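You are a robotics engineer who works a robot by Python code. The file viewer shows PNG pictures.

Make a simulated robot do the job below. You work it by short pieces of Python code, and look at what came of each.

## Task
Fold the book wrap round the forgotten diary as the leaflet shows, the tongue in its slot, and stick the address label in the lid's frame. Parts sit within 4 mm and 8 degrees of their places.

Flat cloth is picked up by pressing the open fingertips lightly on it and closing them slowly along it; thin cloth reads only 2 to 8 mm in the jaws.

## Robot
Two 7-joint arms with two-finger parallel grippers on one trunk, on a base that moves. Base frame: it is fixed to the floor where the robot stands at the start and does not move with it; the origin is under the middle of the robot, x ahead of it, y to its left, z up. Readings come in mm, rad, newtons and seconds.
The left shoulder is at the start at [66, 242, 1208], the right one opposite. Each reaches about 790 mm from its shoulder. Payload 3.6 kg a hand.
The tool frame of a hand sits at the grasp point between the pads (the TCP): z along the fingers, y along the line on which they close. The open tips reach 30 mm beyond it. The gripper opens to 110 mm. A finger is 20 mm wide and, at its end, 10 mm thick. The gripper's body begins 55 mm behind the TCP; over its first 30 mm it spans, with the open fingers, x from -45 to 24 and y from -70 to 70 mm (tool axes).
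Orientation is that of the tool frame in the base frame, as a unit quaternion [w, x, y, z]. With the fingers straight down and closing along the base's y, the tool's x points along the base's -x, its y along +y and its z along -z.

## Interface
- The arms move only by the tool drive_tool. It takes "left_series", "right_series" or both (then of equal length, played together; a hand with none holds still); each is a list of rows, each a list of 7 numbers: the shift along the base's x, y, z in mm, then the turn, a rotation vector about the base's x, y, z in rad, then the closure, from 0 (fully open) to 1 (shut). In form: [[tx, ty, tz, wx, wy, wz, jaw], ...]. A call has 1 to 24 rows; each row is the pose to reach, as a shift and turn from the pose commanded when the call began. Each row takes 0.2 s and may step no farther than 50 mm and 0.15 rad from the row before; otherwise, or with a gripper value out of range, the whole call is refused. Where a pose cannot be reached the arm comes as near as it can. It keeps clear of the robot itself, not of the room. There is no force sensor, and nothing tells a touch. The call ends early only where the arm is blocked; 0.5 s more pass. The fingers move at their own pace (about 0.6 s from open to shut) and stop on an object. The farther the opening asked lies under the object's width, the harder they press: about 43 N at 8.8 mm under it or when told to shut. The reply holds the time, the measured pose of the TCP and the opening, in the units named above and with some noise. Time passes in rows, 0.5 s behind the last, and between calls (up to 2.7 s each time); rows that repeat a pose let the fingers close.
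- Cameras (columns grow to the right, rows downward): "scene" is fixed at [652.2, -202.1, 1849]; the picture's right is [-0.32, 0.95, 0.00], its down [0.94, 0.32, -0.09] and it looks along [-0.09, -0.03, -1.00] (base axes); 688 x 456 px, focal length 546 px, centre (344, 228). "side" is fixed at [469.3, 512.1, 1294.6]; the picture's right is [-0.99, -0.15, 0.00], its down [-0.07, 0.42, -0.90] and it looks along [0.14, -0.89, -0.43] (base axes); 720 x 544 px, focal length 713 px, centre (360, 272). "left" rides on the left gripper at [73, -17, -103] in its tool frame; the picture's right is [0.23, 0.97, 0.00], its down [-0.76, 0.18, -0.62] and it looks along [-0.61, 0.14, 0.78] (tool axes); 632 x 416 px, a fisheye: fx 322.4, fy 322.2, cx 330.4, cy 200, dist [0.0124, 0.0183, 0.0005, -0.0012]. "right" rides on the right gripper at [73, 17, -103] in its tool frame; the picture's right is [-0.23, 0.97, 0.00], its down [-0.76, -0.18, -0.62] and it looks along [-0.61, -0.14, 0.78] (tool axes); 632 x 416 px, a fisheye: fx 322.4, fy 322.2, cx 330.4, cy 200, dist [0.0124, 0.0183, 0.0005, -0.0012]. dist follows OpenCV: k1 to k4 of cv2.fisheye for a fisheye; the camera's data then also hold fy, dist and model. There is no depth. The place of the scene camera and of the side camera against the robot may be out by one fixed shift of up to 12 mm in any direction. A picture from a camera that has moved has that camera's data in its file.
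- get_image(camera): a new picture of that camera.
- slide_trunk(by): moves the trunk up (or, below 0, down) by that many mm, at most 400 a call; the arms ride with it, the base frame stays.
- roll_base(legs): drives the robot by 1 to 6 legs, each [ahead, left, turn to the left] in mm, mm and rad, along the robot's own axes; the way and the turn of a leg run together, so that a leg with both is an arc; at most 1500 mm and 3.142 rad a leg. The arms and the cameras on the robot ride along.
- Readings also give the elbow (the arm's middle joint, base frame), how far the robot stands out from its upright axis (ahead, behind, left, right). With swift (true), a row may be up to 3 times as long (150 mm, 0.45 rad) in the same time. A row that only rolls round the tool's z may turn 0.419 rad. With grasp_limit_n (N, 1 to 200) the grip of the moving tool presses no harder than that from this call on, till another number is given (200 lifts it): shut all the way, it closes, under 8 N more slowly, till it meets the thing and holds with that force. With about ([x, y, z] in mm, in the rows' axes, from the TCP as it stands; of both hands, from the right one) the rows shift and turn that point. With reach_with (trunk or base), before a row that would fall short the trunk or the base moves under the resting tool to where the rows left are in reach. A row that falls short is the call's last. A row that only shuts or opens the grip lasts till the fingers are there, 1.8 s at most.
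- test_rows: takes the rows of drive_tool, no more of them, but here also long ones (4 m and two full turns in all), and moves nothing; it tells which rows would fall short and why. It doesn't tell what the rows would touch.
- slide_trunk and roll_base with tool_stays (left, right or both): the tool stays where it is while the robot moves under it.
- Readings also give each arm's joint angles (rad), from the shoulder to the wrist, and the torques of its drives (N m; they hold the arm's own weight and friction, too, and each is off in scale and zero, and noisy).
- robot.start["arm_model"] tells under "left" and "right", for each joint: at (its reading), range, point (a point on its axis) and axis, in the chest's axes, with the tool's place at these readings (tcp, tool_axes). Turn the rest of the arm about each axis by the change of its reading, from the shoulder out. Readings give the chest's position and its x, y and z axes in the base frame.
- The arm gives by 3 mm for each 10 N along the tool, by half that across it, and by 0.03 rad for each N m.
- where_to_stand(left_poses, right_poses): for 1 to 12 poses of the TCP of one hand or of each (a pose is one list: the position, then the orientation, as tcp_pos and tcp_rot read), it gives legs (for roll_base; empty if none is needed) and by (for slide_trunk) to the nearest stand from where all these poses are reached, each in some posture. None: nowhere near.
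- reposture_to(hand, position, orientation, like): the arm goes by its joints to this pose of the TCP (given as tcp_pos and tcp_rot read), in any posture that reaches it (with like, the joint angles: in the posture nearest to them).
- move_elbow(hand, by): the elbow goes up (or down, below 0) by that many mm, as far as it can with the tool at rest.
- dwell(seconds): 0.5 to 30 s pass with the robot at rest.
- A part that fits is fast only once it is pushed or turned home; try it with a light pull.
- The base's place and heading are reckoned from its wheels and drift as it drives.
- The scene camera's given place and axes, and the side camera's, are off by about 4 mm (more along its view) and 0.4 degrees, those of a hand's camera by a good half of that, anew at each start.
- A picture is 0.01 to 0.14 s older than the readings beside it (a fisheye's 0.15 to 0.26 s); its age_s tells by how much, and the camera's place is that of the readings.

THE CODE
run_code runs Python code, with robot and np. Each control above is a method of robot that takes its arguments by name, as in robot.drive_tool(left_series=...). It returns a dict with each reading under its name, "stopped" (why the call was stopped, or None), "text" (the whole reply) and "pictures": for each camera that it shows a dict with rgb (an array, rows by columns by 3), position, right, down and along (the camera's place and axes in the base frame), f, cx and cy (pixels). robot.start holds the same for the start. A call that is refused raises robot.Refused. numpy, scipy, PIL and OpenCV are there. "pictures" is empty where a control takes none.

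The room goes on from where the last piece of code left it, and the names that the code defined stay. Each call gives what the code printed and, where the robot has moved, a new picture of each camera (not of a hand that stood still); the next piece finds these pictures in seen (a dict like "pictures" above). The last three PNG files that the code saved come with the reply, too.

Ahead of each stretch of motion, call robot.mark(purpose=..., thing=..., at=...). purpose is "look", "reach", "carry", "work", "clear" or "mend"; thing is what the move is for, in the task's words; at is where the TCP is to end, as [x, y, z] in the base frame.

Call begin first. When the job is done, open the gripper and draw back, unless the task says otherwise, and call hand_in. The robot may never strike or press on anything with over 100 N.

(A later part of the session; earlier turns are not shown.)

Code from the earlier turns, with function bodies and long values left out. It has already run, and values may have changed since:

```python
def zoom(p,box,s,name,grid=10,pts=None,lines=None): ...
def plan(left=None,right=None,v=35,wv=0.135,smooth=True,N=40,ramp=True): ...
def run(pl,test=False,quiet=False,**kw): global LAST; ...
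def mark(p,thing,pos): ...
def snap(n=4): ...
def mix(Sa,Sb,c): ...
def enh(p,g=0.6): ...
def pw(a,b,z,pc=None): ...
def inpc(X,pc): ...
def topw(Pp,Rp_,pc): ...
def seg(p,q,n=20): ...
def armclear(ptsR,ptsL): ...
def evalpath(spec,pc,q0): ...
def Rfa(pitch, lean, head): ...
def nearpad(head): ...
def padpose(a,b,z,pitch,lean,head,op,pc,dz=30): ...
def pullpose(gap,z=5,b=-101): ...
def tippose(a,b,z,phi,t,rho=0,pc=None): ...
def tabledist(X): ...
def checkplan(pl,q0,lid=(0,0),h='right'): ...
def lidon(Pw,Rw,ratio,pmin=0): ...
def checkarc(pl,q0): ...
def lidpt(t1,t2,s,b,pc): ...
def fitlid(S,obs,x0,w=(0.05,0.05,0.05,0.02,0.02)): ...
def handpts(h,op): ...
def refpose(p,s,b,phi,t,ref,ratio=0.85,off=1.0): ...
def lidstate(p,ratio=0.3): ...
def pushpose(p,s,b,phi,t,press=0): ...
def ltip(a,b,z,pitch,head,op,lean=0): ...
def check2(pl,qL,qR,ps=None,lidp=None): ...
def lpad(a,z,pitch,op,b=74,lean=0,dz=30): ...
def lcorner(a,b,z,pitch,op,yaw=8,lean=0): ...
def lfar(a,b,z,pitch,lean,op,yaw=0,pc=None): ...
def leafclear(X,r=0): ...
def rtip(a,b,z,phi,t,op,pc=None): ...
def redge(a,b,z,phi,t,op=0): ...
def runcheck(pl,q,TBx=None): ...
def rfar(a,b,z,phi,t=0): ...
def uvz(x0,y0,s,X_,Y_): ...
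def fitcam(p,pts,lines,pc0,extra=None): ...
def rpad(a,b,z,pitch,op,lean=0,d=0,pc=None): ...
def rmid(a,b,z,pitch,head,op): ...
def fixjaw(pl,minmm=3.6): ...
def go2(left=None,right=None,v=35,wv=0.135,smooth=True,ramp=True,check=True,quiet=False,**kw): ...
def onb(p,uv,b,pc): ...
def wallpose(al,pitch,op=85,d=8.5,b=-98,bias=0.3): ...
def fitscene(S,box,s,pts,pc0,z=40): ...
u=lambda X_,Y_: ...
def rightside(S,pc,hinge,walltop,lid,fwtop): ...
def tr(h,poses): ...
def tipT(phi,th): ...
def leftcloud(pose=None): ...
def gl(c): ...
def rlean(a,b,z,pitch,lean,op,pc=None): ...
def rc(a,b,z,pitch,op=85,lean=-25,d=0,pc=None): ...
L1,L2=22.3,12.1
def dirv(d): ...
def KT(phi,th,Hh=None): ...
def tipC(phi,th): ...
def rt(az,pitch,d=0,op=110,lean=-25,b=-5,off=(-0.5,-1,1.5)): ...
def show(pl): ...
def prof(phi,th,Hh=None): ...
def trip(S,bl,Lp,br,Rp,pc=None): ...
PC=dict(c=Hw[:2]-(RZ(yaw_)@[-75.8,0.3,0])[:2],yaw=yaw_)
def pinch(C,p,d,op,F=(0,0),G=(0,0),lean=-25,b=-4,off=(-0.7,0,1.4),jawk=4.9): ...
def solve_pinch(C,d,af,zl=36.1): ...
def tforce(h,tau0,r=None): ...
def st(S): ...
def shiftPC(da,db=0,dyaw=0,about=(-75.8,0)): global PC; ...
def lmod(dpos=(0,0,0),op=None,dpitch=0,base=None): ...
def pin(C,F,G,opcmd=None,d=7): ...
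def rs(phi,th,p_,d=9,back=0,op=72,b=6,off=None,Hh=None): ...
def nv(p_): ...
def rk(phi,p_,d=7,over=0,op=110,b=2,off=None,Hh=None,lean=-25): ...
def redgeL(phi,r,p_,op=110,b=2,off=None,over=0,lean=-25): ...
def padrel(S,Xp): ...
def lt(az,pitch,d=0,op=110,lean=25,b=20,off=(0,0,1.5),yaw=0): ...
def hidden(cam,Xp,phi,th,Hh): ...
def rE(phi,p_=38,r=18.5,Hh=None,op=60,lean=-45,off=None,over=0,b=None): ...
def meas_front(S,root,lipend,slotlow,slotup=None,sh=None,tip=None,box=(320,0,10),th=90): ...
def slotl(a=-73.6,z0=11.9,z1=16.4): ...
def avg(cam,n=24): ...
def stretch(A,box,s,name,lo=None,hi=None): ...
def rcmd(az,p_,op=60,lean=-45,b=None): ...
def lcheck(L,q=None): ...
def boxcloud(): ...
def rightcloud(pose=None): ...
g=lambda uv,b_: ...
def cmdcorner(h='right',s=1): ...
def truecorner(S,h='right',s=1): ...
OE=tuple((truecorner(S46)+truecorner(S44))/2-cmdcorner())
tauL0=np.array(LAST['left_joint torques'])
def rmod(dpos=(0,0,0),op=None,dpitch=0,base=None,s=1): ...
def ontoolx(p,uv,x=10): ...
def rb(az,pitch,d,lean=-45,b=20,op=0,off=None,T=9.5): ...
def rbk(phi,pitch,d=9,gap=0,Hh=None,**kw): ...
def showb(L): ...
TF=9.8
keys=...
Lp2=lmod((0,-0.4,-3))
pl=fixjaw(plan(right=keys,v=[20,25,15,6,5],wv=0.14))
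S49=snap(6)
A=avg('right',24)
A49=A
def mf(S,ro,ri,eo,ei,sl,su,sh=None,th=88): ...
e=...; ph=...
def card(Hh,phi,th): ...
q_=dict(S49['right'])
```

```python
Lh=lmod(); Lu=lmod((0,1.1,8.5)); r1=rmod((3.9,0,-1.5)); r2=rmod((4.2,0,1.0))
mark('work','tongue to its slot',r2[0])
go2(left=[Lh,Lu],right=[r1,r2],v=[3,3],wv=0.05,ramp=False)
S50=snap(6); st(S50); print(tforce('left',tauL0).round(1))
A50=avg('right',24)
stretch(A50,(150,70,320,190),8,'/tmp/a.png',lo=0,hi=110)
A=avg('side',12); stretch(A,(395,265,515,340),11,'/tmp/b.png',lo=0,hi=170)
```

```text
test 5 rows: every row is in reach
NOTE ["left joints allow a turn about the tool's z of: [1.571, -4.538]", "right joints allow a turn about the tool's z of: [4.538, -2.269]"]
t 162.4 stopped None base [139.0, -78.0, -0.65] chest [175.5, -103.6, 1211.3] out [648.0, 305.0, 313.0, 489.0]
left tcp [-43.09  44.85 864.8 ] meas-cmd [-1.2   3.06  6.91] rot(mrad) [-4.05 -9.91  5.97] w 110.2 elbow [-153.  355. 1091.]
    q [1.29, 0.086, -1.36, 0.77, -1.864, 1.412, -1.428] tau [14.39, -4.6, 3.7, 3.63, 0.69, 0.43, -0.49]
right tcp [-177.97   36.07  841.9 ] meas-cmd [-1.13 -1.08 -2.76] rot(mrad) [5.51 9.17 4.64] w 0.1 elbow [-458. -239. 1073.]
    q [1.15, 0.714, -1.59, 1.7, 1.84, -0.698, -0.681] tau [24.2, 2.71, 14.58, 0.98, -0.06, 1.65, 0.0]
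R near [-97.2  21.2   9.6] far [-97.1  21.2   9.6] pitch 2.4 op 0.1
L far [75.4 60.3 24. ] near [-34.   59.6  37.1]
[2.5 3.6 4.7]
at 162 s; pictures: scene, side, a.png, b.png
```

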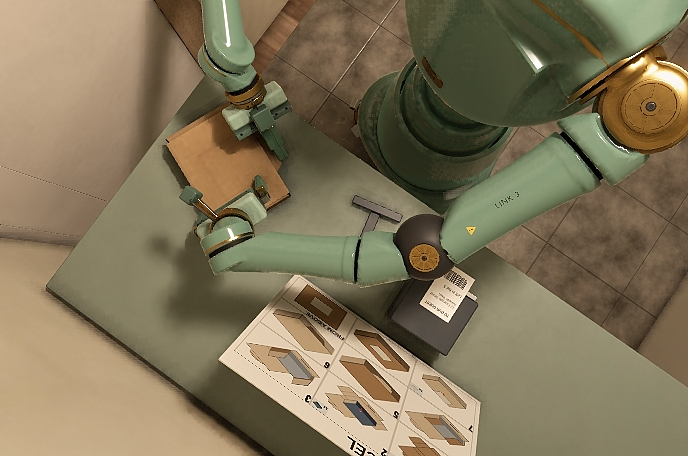

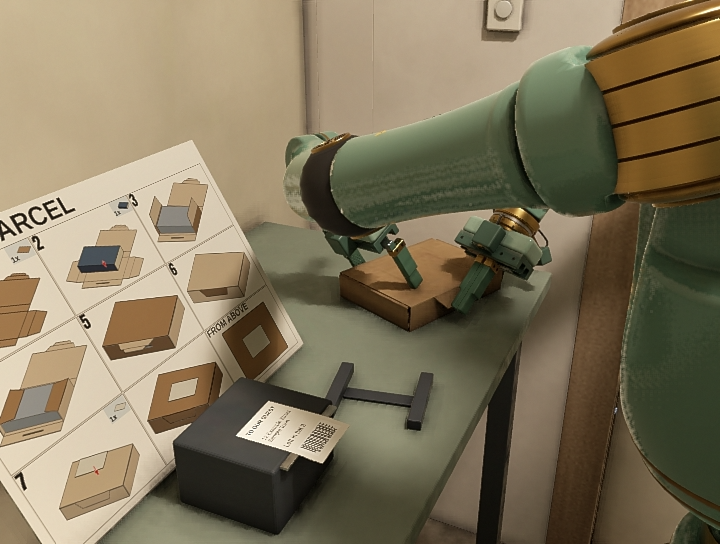

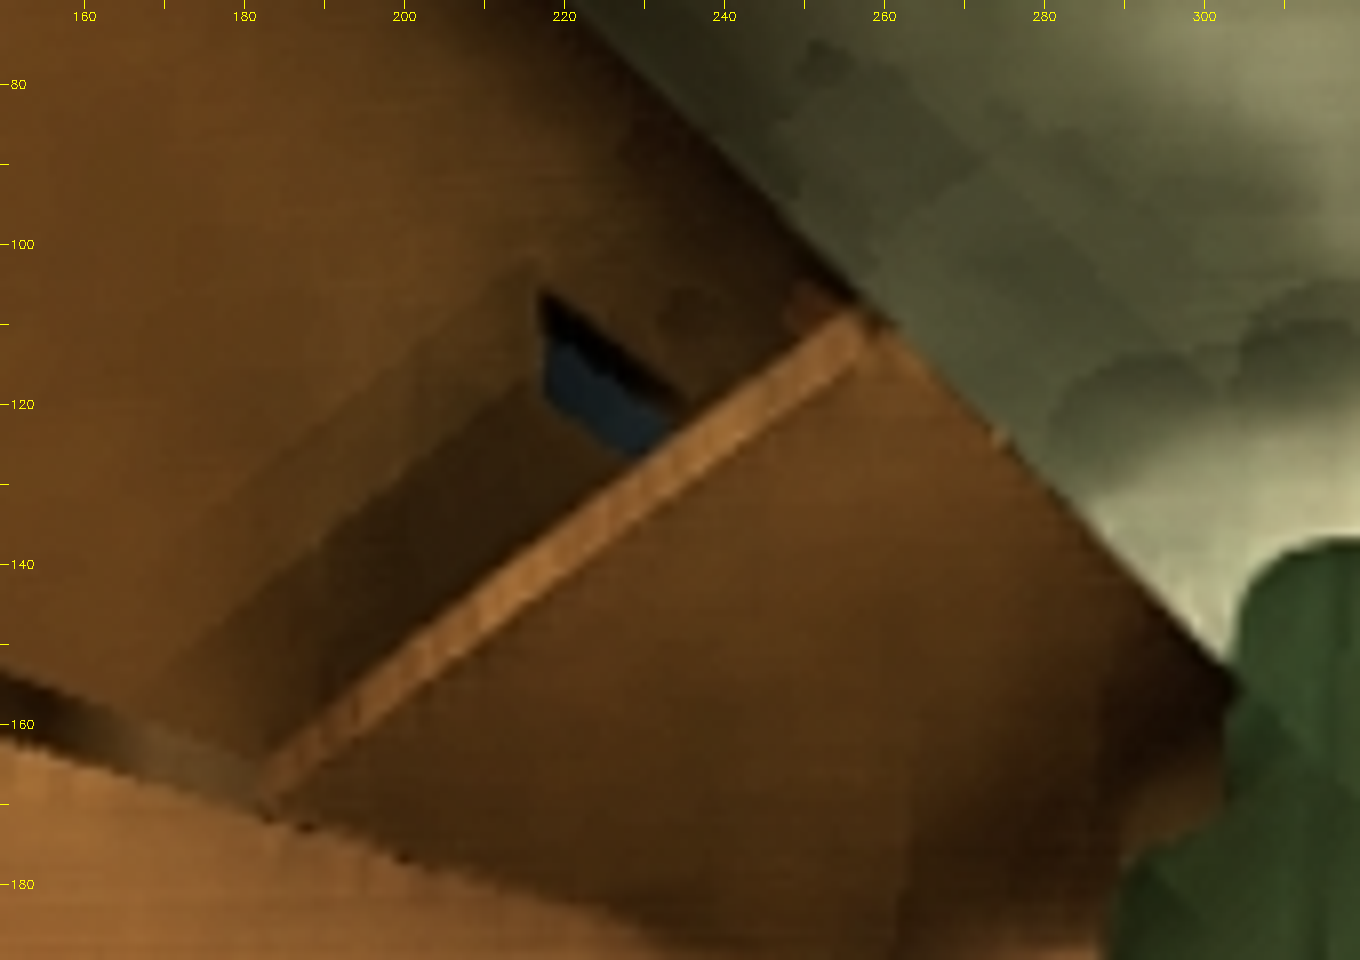

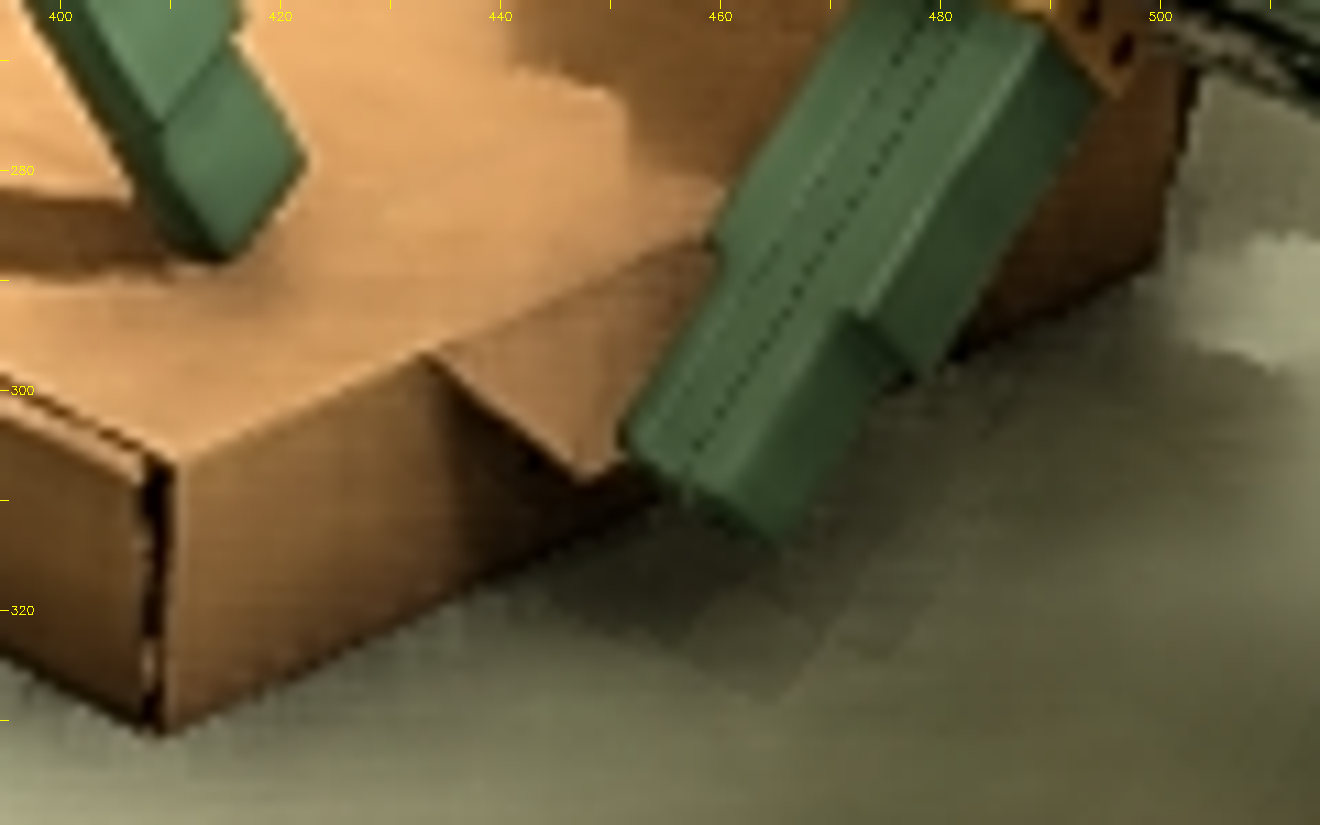

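```python
r,e,ph,sl,su=mf(S50,(183.5,170.3),(180.5,165.5),(258,113),(254.3,108.3),(216.8,105.3),(217.5,119),[(250.5,104.5),(247,109)])
print(inpc(S50['right']['position'],PC))
zoom(mix(S49,S50,'scene'),(150,80,320,230),7,'/tmp/a.png')
zoom(enh(S50['left']),(0,0,632,416),2,'/tmp/b.png',lines=[[pw(75.4,100,37),pw(75.4,-100,37),pw(-74.5,-100,37),pw(-74.5,100,37),pw(75.4,100,37)]])
zoom(enh(S50['right']),(0,0,632,416),2,'/tmp/c.png',lines=[[pw(75.4,100,38),pw(75.4,-100,38),pw(-74.5,-100,38),pw(-74.5,100,38),pw(75.4,100,38)],[pw(-73.6,-100,-2.5),pw(-73.6,100,-2.5)]])
```

```text
root [-73.7  36.7] [-72.8  35.4] end [-88.6  21. ] [-87.6  19.4] len 21.8 phi 46.8 slot low [-71.8  11.2] up [-71.9  15.9]
root-slotlow [-1.5 24.8] end-slotlow [-16.4   9. ]
shoulder outer [-82.8  13.2] inner [-81.6  14.4]
[[-115.79 -117.56   55.45]]
at 162 s; pictures: a.png, b.png, c.png
```

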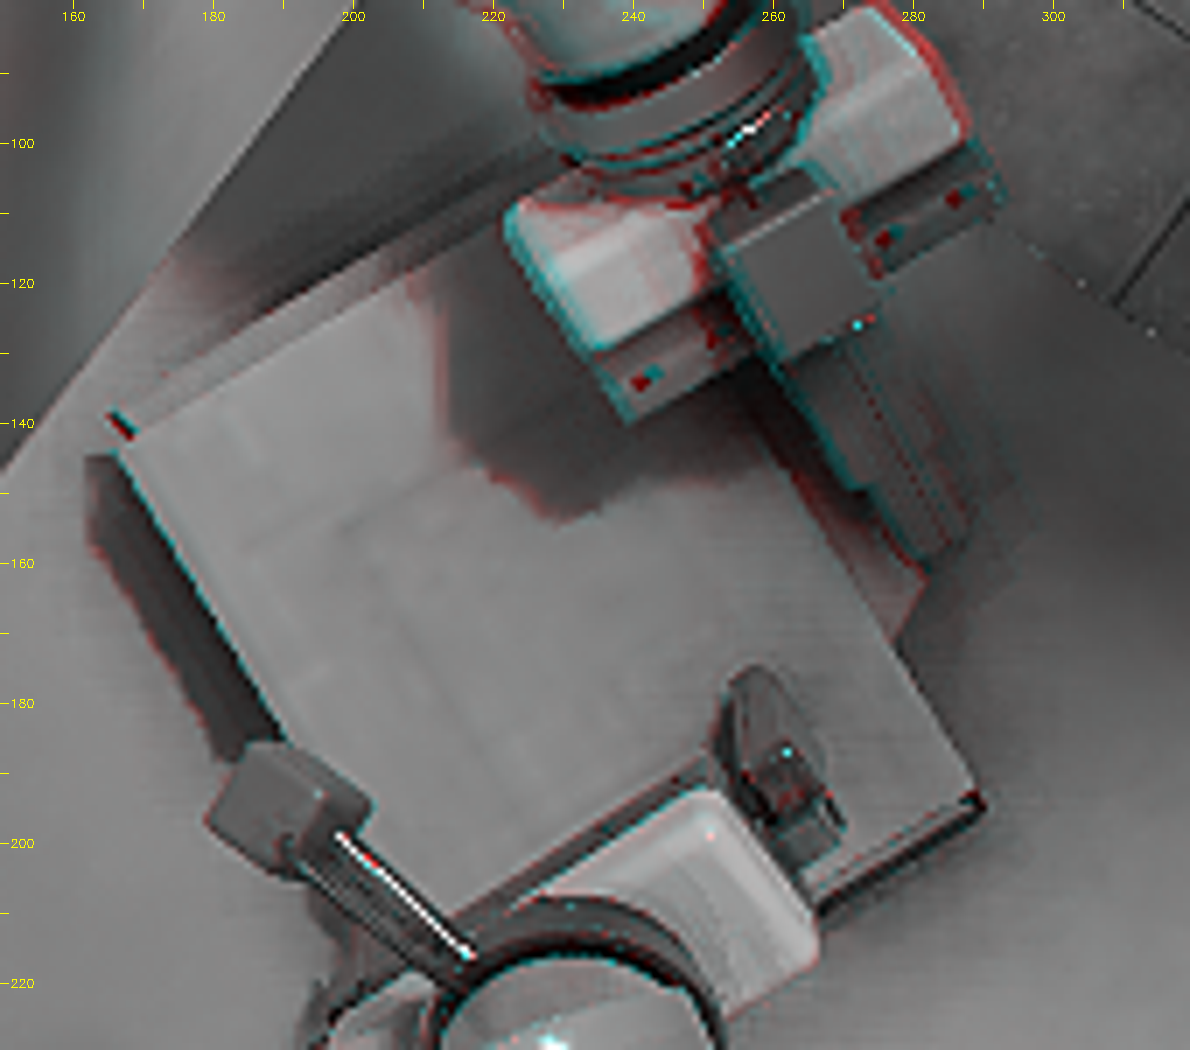

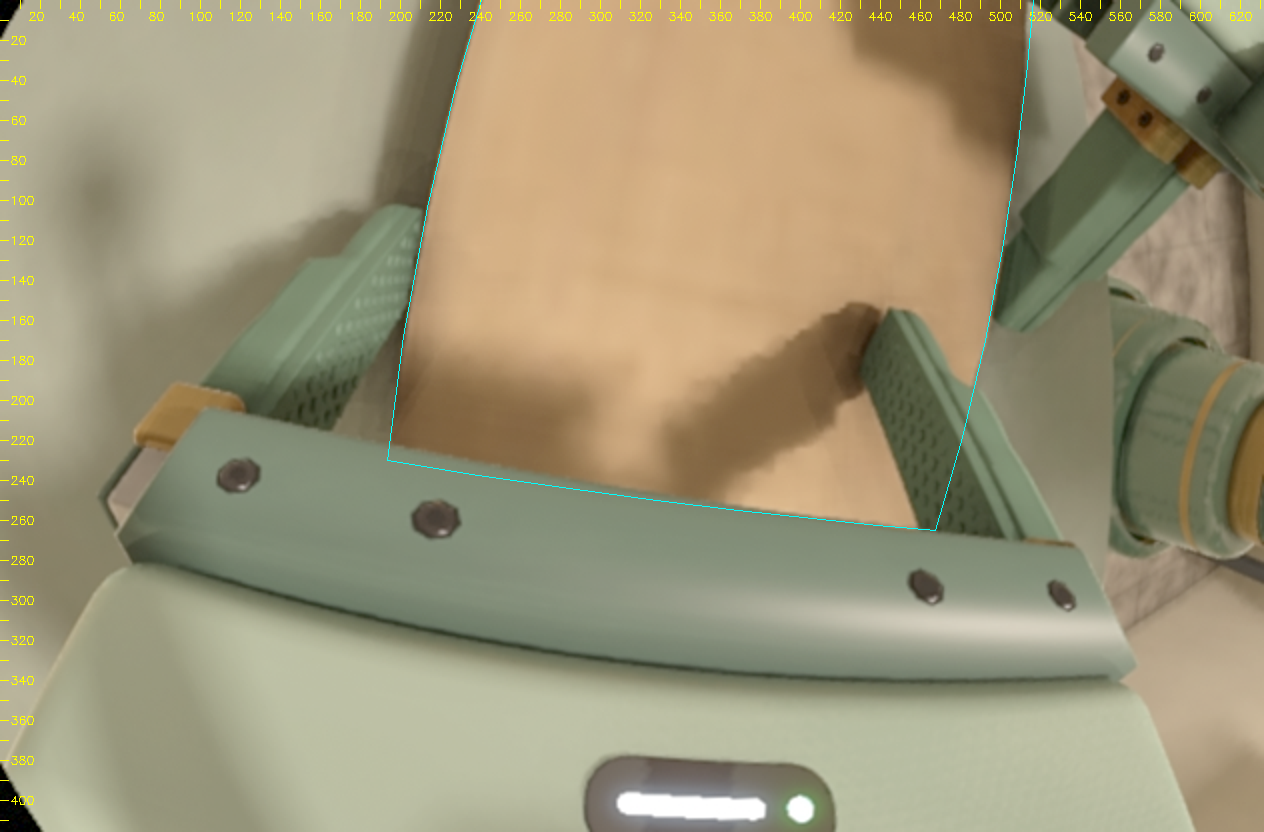

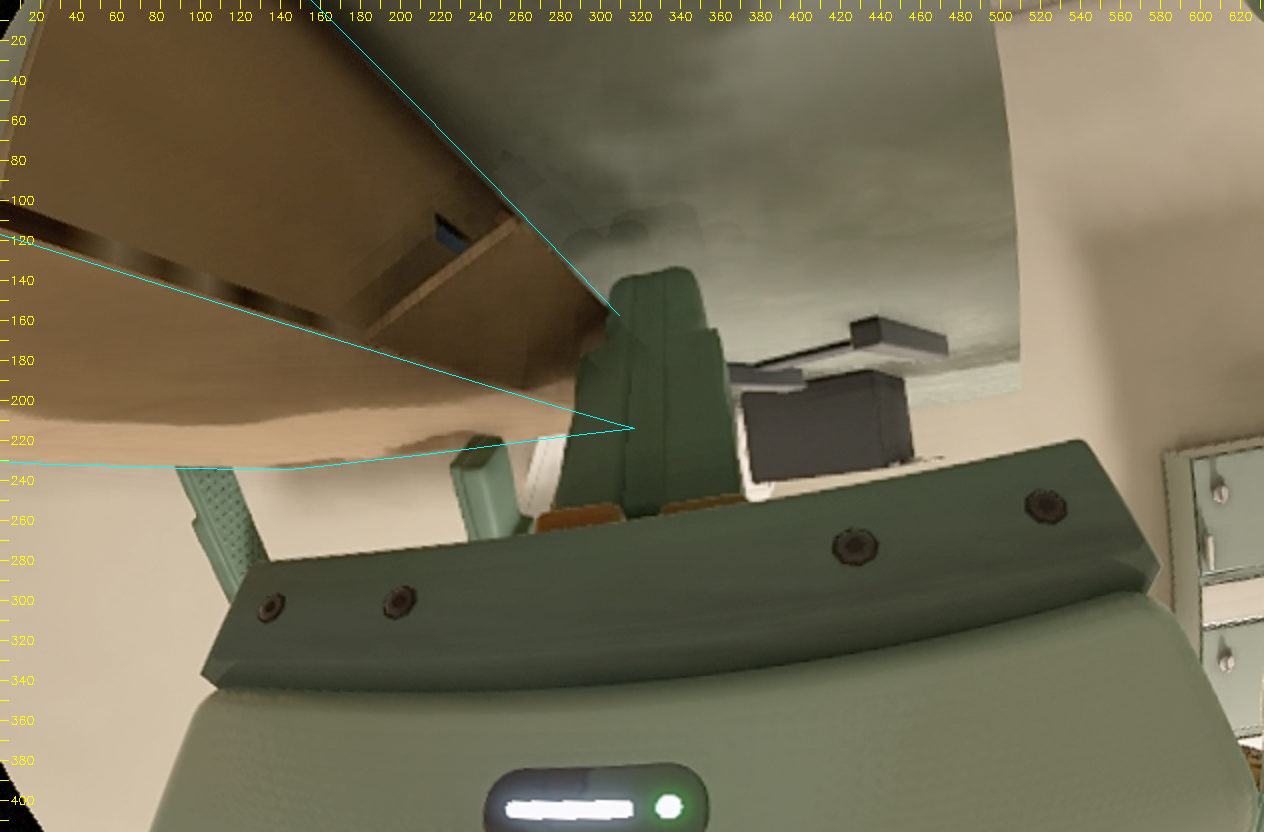

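```python
Lu=lmod((0,0.4,3.7)); r2=rmod((2.2,0,3.0),dpitch=6)
go2(left=[Lu],right=[r2],v=2,wv=0.04,ramp=False)
S51=snap(6); st(S51); print(tforce('left',tauL0).round(1))
A51=avg('right',24)
stretch(A51,(150,70,320,190),8,'/tmp/a.png',lo=0,hi=110)
A=avg('side',12); stretch(A,(395,265,515,340),11,'/tmp/b.png',lo=0,hi=170)
```

```text
test 3 rows: every row is in reach
NOTE ["left joints allow a turn about the tool's z of: [1.571, -4.538]", "right joints allow a turn about the tool's z of: [4.712, -2.269]"]
t 163.3 stopped None base [139.0, -78.0, -0.65] chest [175.7, -103.7, 1211.4] out [648.0, 305.0, 317.0, 495.0]
left tcp [-42.81  45.67 869.2 ] meas-cmd [-1.07  3.5   7.61] rot(mrad) [ -4.95 -15.71  12.06] w 110.2 elbow [-153.  359. 1091.]
    q [1.295, 0.098, -1.361, 0.798, -1.869, 1.408, -1.405] tau [14.01, -3.82, 3.69, 3.75, 0.75, 0.98, -0.45]
right tcp [-178.45   38.02  844.8 ] meas-cmd [-0.92  0.58 -2.55] rot(mrad) [3.25 9.01 9.19] w 0.1 elbow [-465. -242. 1076.]
    q [1.145, 0.74, -1.6, 1.765, 1.662, -0.625, -0.632] tau [22.58, 3.07, 15.16, 0.81, -0.59, 1.92, 0.04]
R near [-95.6  22.3  13.3] far [-95.5  22.3  13.3] pitch 8.4 op 0.1
L far [75.3 61.2 28.7] near [-34.1  59.7  41.3]
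[5.6 1.  3.2]
at 163 s; pictures: scene, right, left, side, a.png, b.png
```

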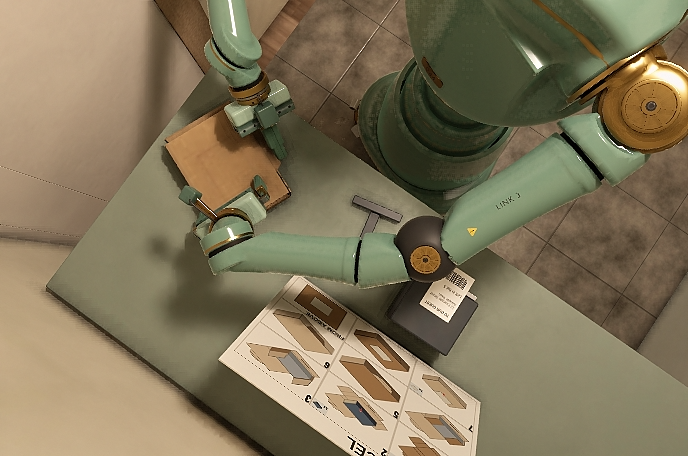

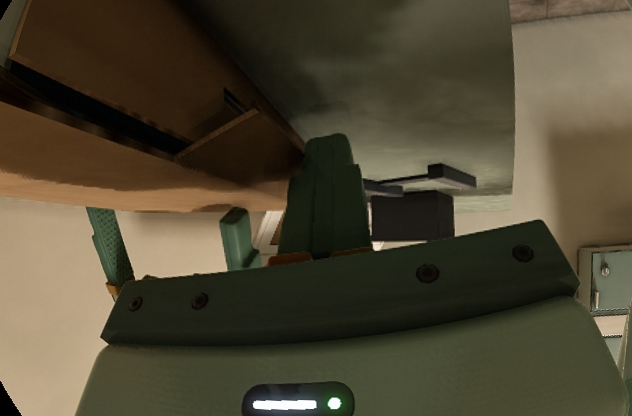

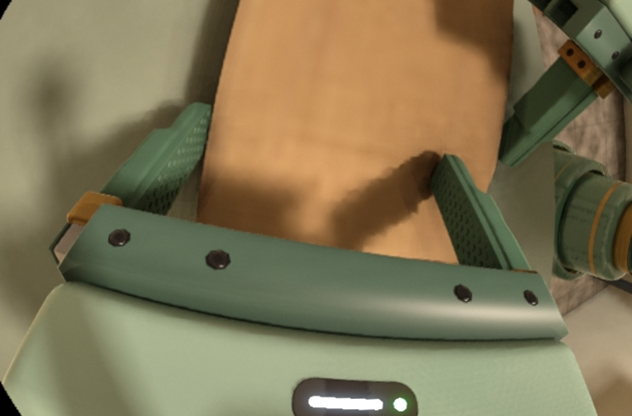

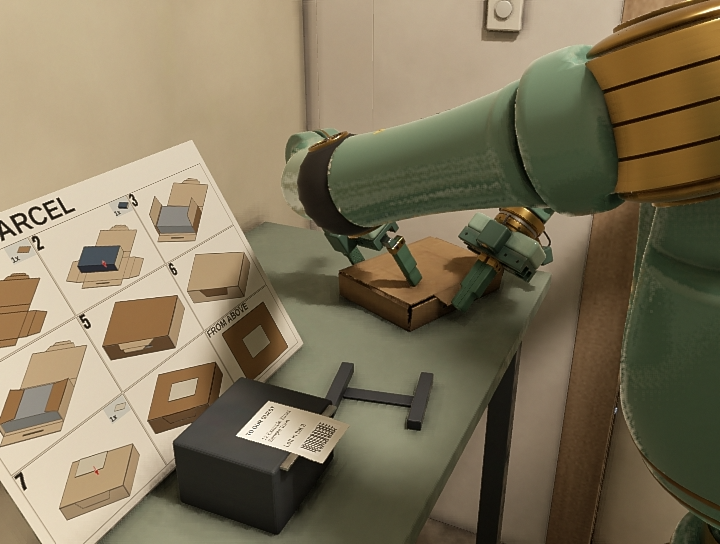

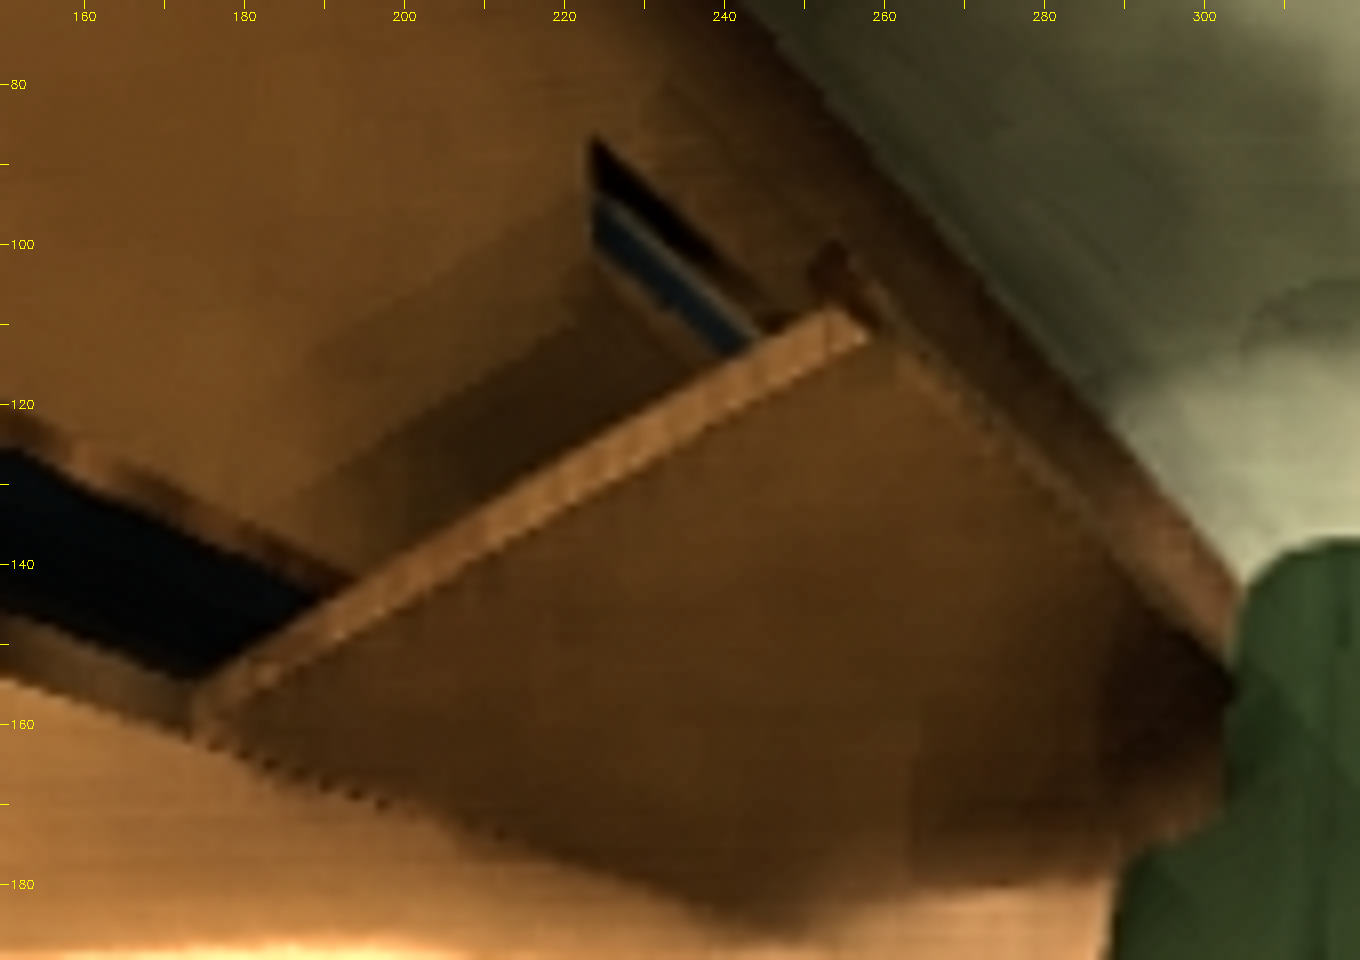

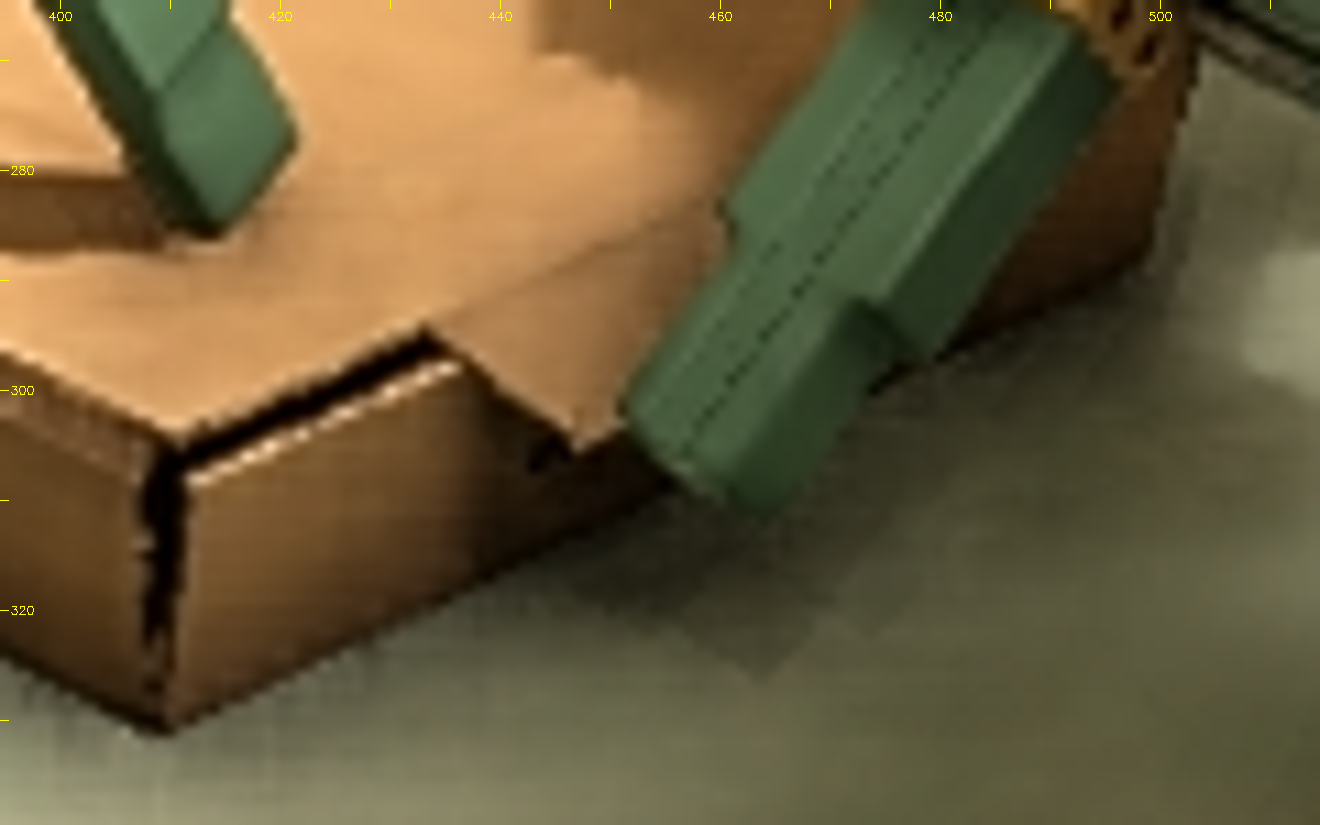

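```python
r,e,ph,sl,su=mf(S51,(176.5,161.5),(173.5,155),(258,111.5),(254,107.3),(223.5,86),(223.5,99),[(254,99.5),(250,103.5)])
print(inpc(S51['right']['position'],PC))
p=S51['right']
print('wall top outer at lip',onb(p,(194,141.5),-51.5,PC).round(1))
Hh=e-L1*dirv(ph); K,T=KT(ph,88,Hh); print('H',Hh.round(1),'H-slotlow',(Hh-sl).round(1),'tip',T.round(1))
q_=dict(p); q_['rgb']=(np.clip(A51/90,0,1)*255).astype('uint8')
zoom(q_,(160,70,310,170),9,'/tmp/a.png',lines=card(Hh,ph,88))
zoom(mix(S49,S51,'scene'),(150,80,320,230),7,'/tmp/b.png')
stretch(A51,(0,0,320,220),4,'/tmp/c.png',lo=0,hi=110)
```

```text
root [-73.3  40.9] [-72.3  39.2] end [-88.4  25.7] [-87.2  24.3] len 21.2 phi 45.1 slot low [-72.7  11.8] up [-73.1  16.4]
root-slotlow [-0.2 28.2] end-slotlow [-15.2  13.2]
shoulder outer [-83.   17.5] inner [-81.8  18.6]
[[-118.22 -116.49   57.16]]
wall top outer at lip [-75.6 -51.5  35.3]
H [-72.1  40.8] H-slotlow [ 0.6 29. ] tip [-79.5  16.2]
at 163 s; pictures: a.png, b.png, c.png
```

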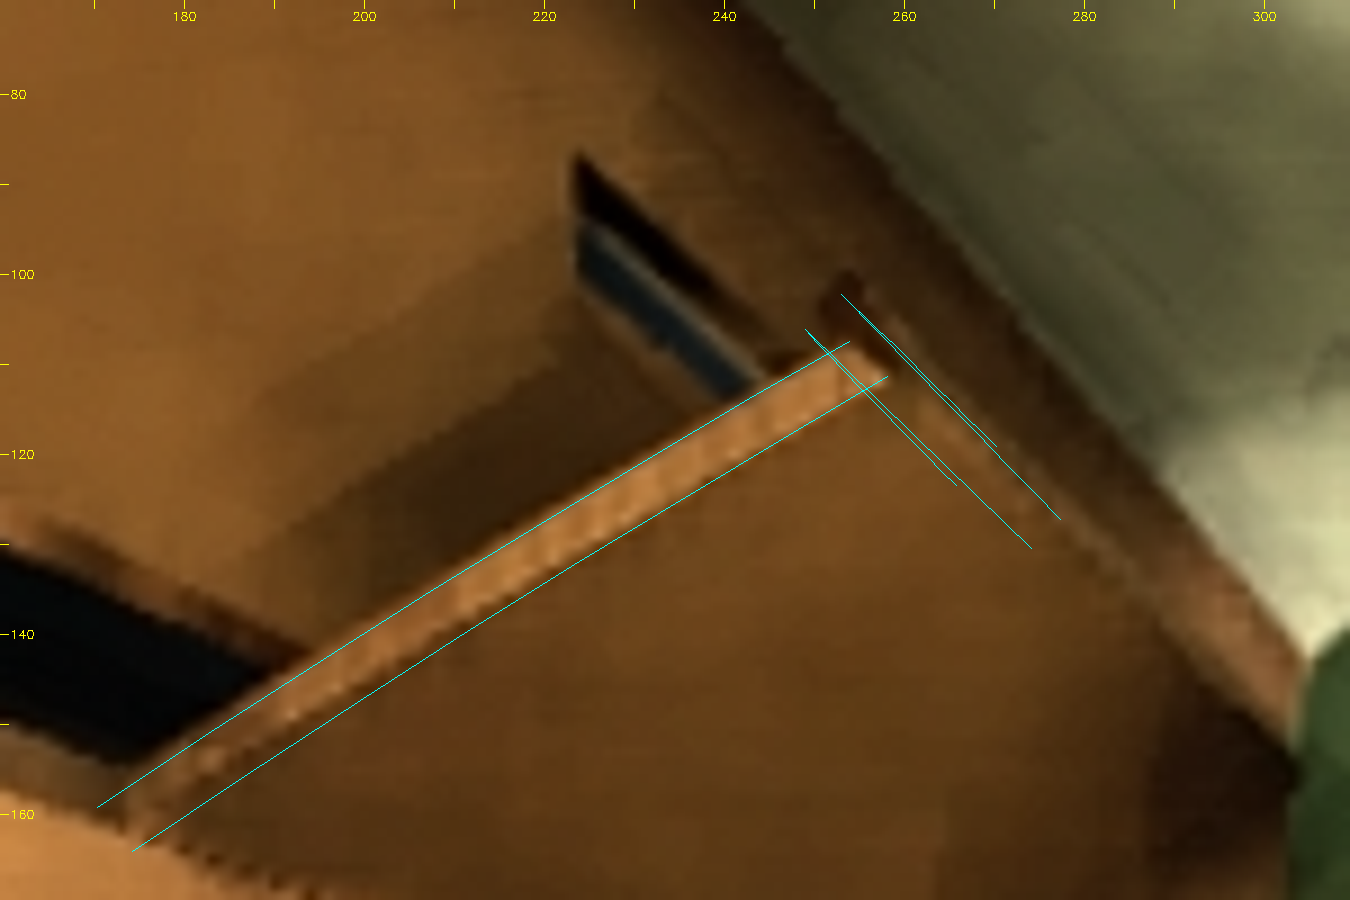

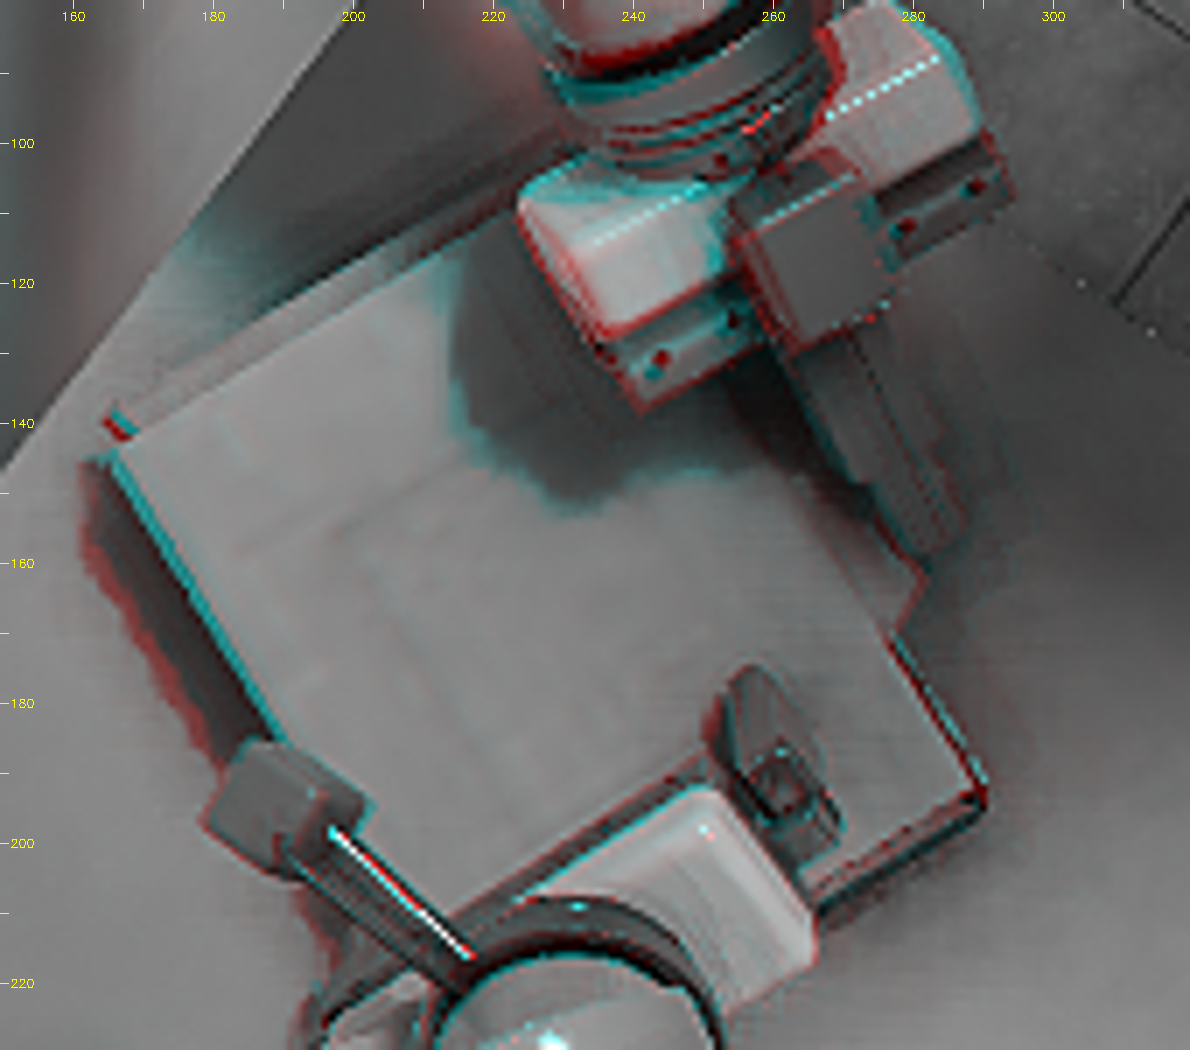

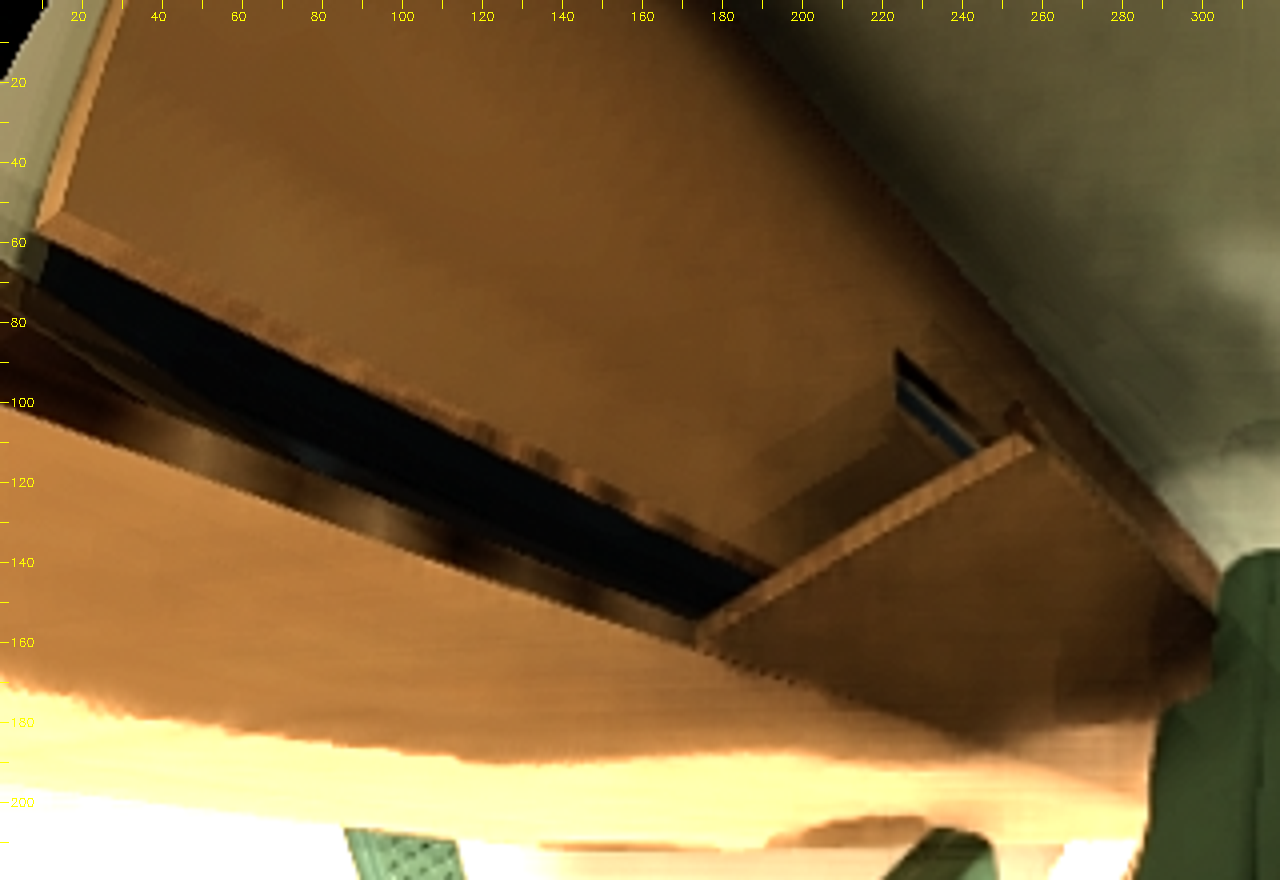

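```python
Lu=lmod((0,0,-0.6)); r2=rmod((5.0,0,-3.0))
go2(left=[Lu],right=[r2],v=2.5,wv=0.04,ramp=False)
S52=snap(6); st(S52); print(tforce('left',tauL0).round(1))
A52=avg('right',24)
stretch(A52,(160,70,310,185),9,'/tmp/a.png',lo=0,hi=100)
A=avg('side',12); stretch(A,(395,265,515,340),11,'/tmp/b.png',lo=0,hi=170)
```

```text
test 3 rows: every row is in reach
NOTE ["left joints allow a turn about the tool's z of: [1.571, -4.538]", "right joints allow a turn about the tool's z of: [4.712, -2.269]"]
t 164.3 stopped None base [139.1, -77.9, -0.65] chest [175.6, -103.7, 1211.4] out [648.0, 305.0, 316.0, 493.0]
left tcp [-43.09  45.9  868.9 ] meas-cmd [-1.35  3.74  7.91] rot(mrad) [-6.34 -8.39 11.56] w 110.2 elbow [-154.  356. 1090.]
    q [1.293, 0.096, -1.36, 0.791, -1.866, 1.412, -1.412] tau [13.01, -3.06, 3.57, 4.45, 0.38, 0.71, -0.42]
right tcp [-174.29   35.6   840.2 ] meas-cmd [-1.38  0.06 -4.15] rot(mrad) [3.25 9.01 9.19] w 0.1 elbow [-462. -241. 1074.]
    q [1.14, 0.728, -1.593, 1.735, 1.689, -0.627, -0.668] tau [22.22, 2.19, 14.35, 0.69, -0.33, 1.75, 0.07]
R near [-90.5  22.    8.9] far [-90.4  22.    8.9] pitch 8.5 op 0.1
L far [74.8 60.7 28.3] near [-34.6  59.4  41.5]
[7.  0.1 3.7]
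at 164 s; pictures: scene, right, side, a.png, b.png
```

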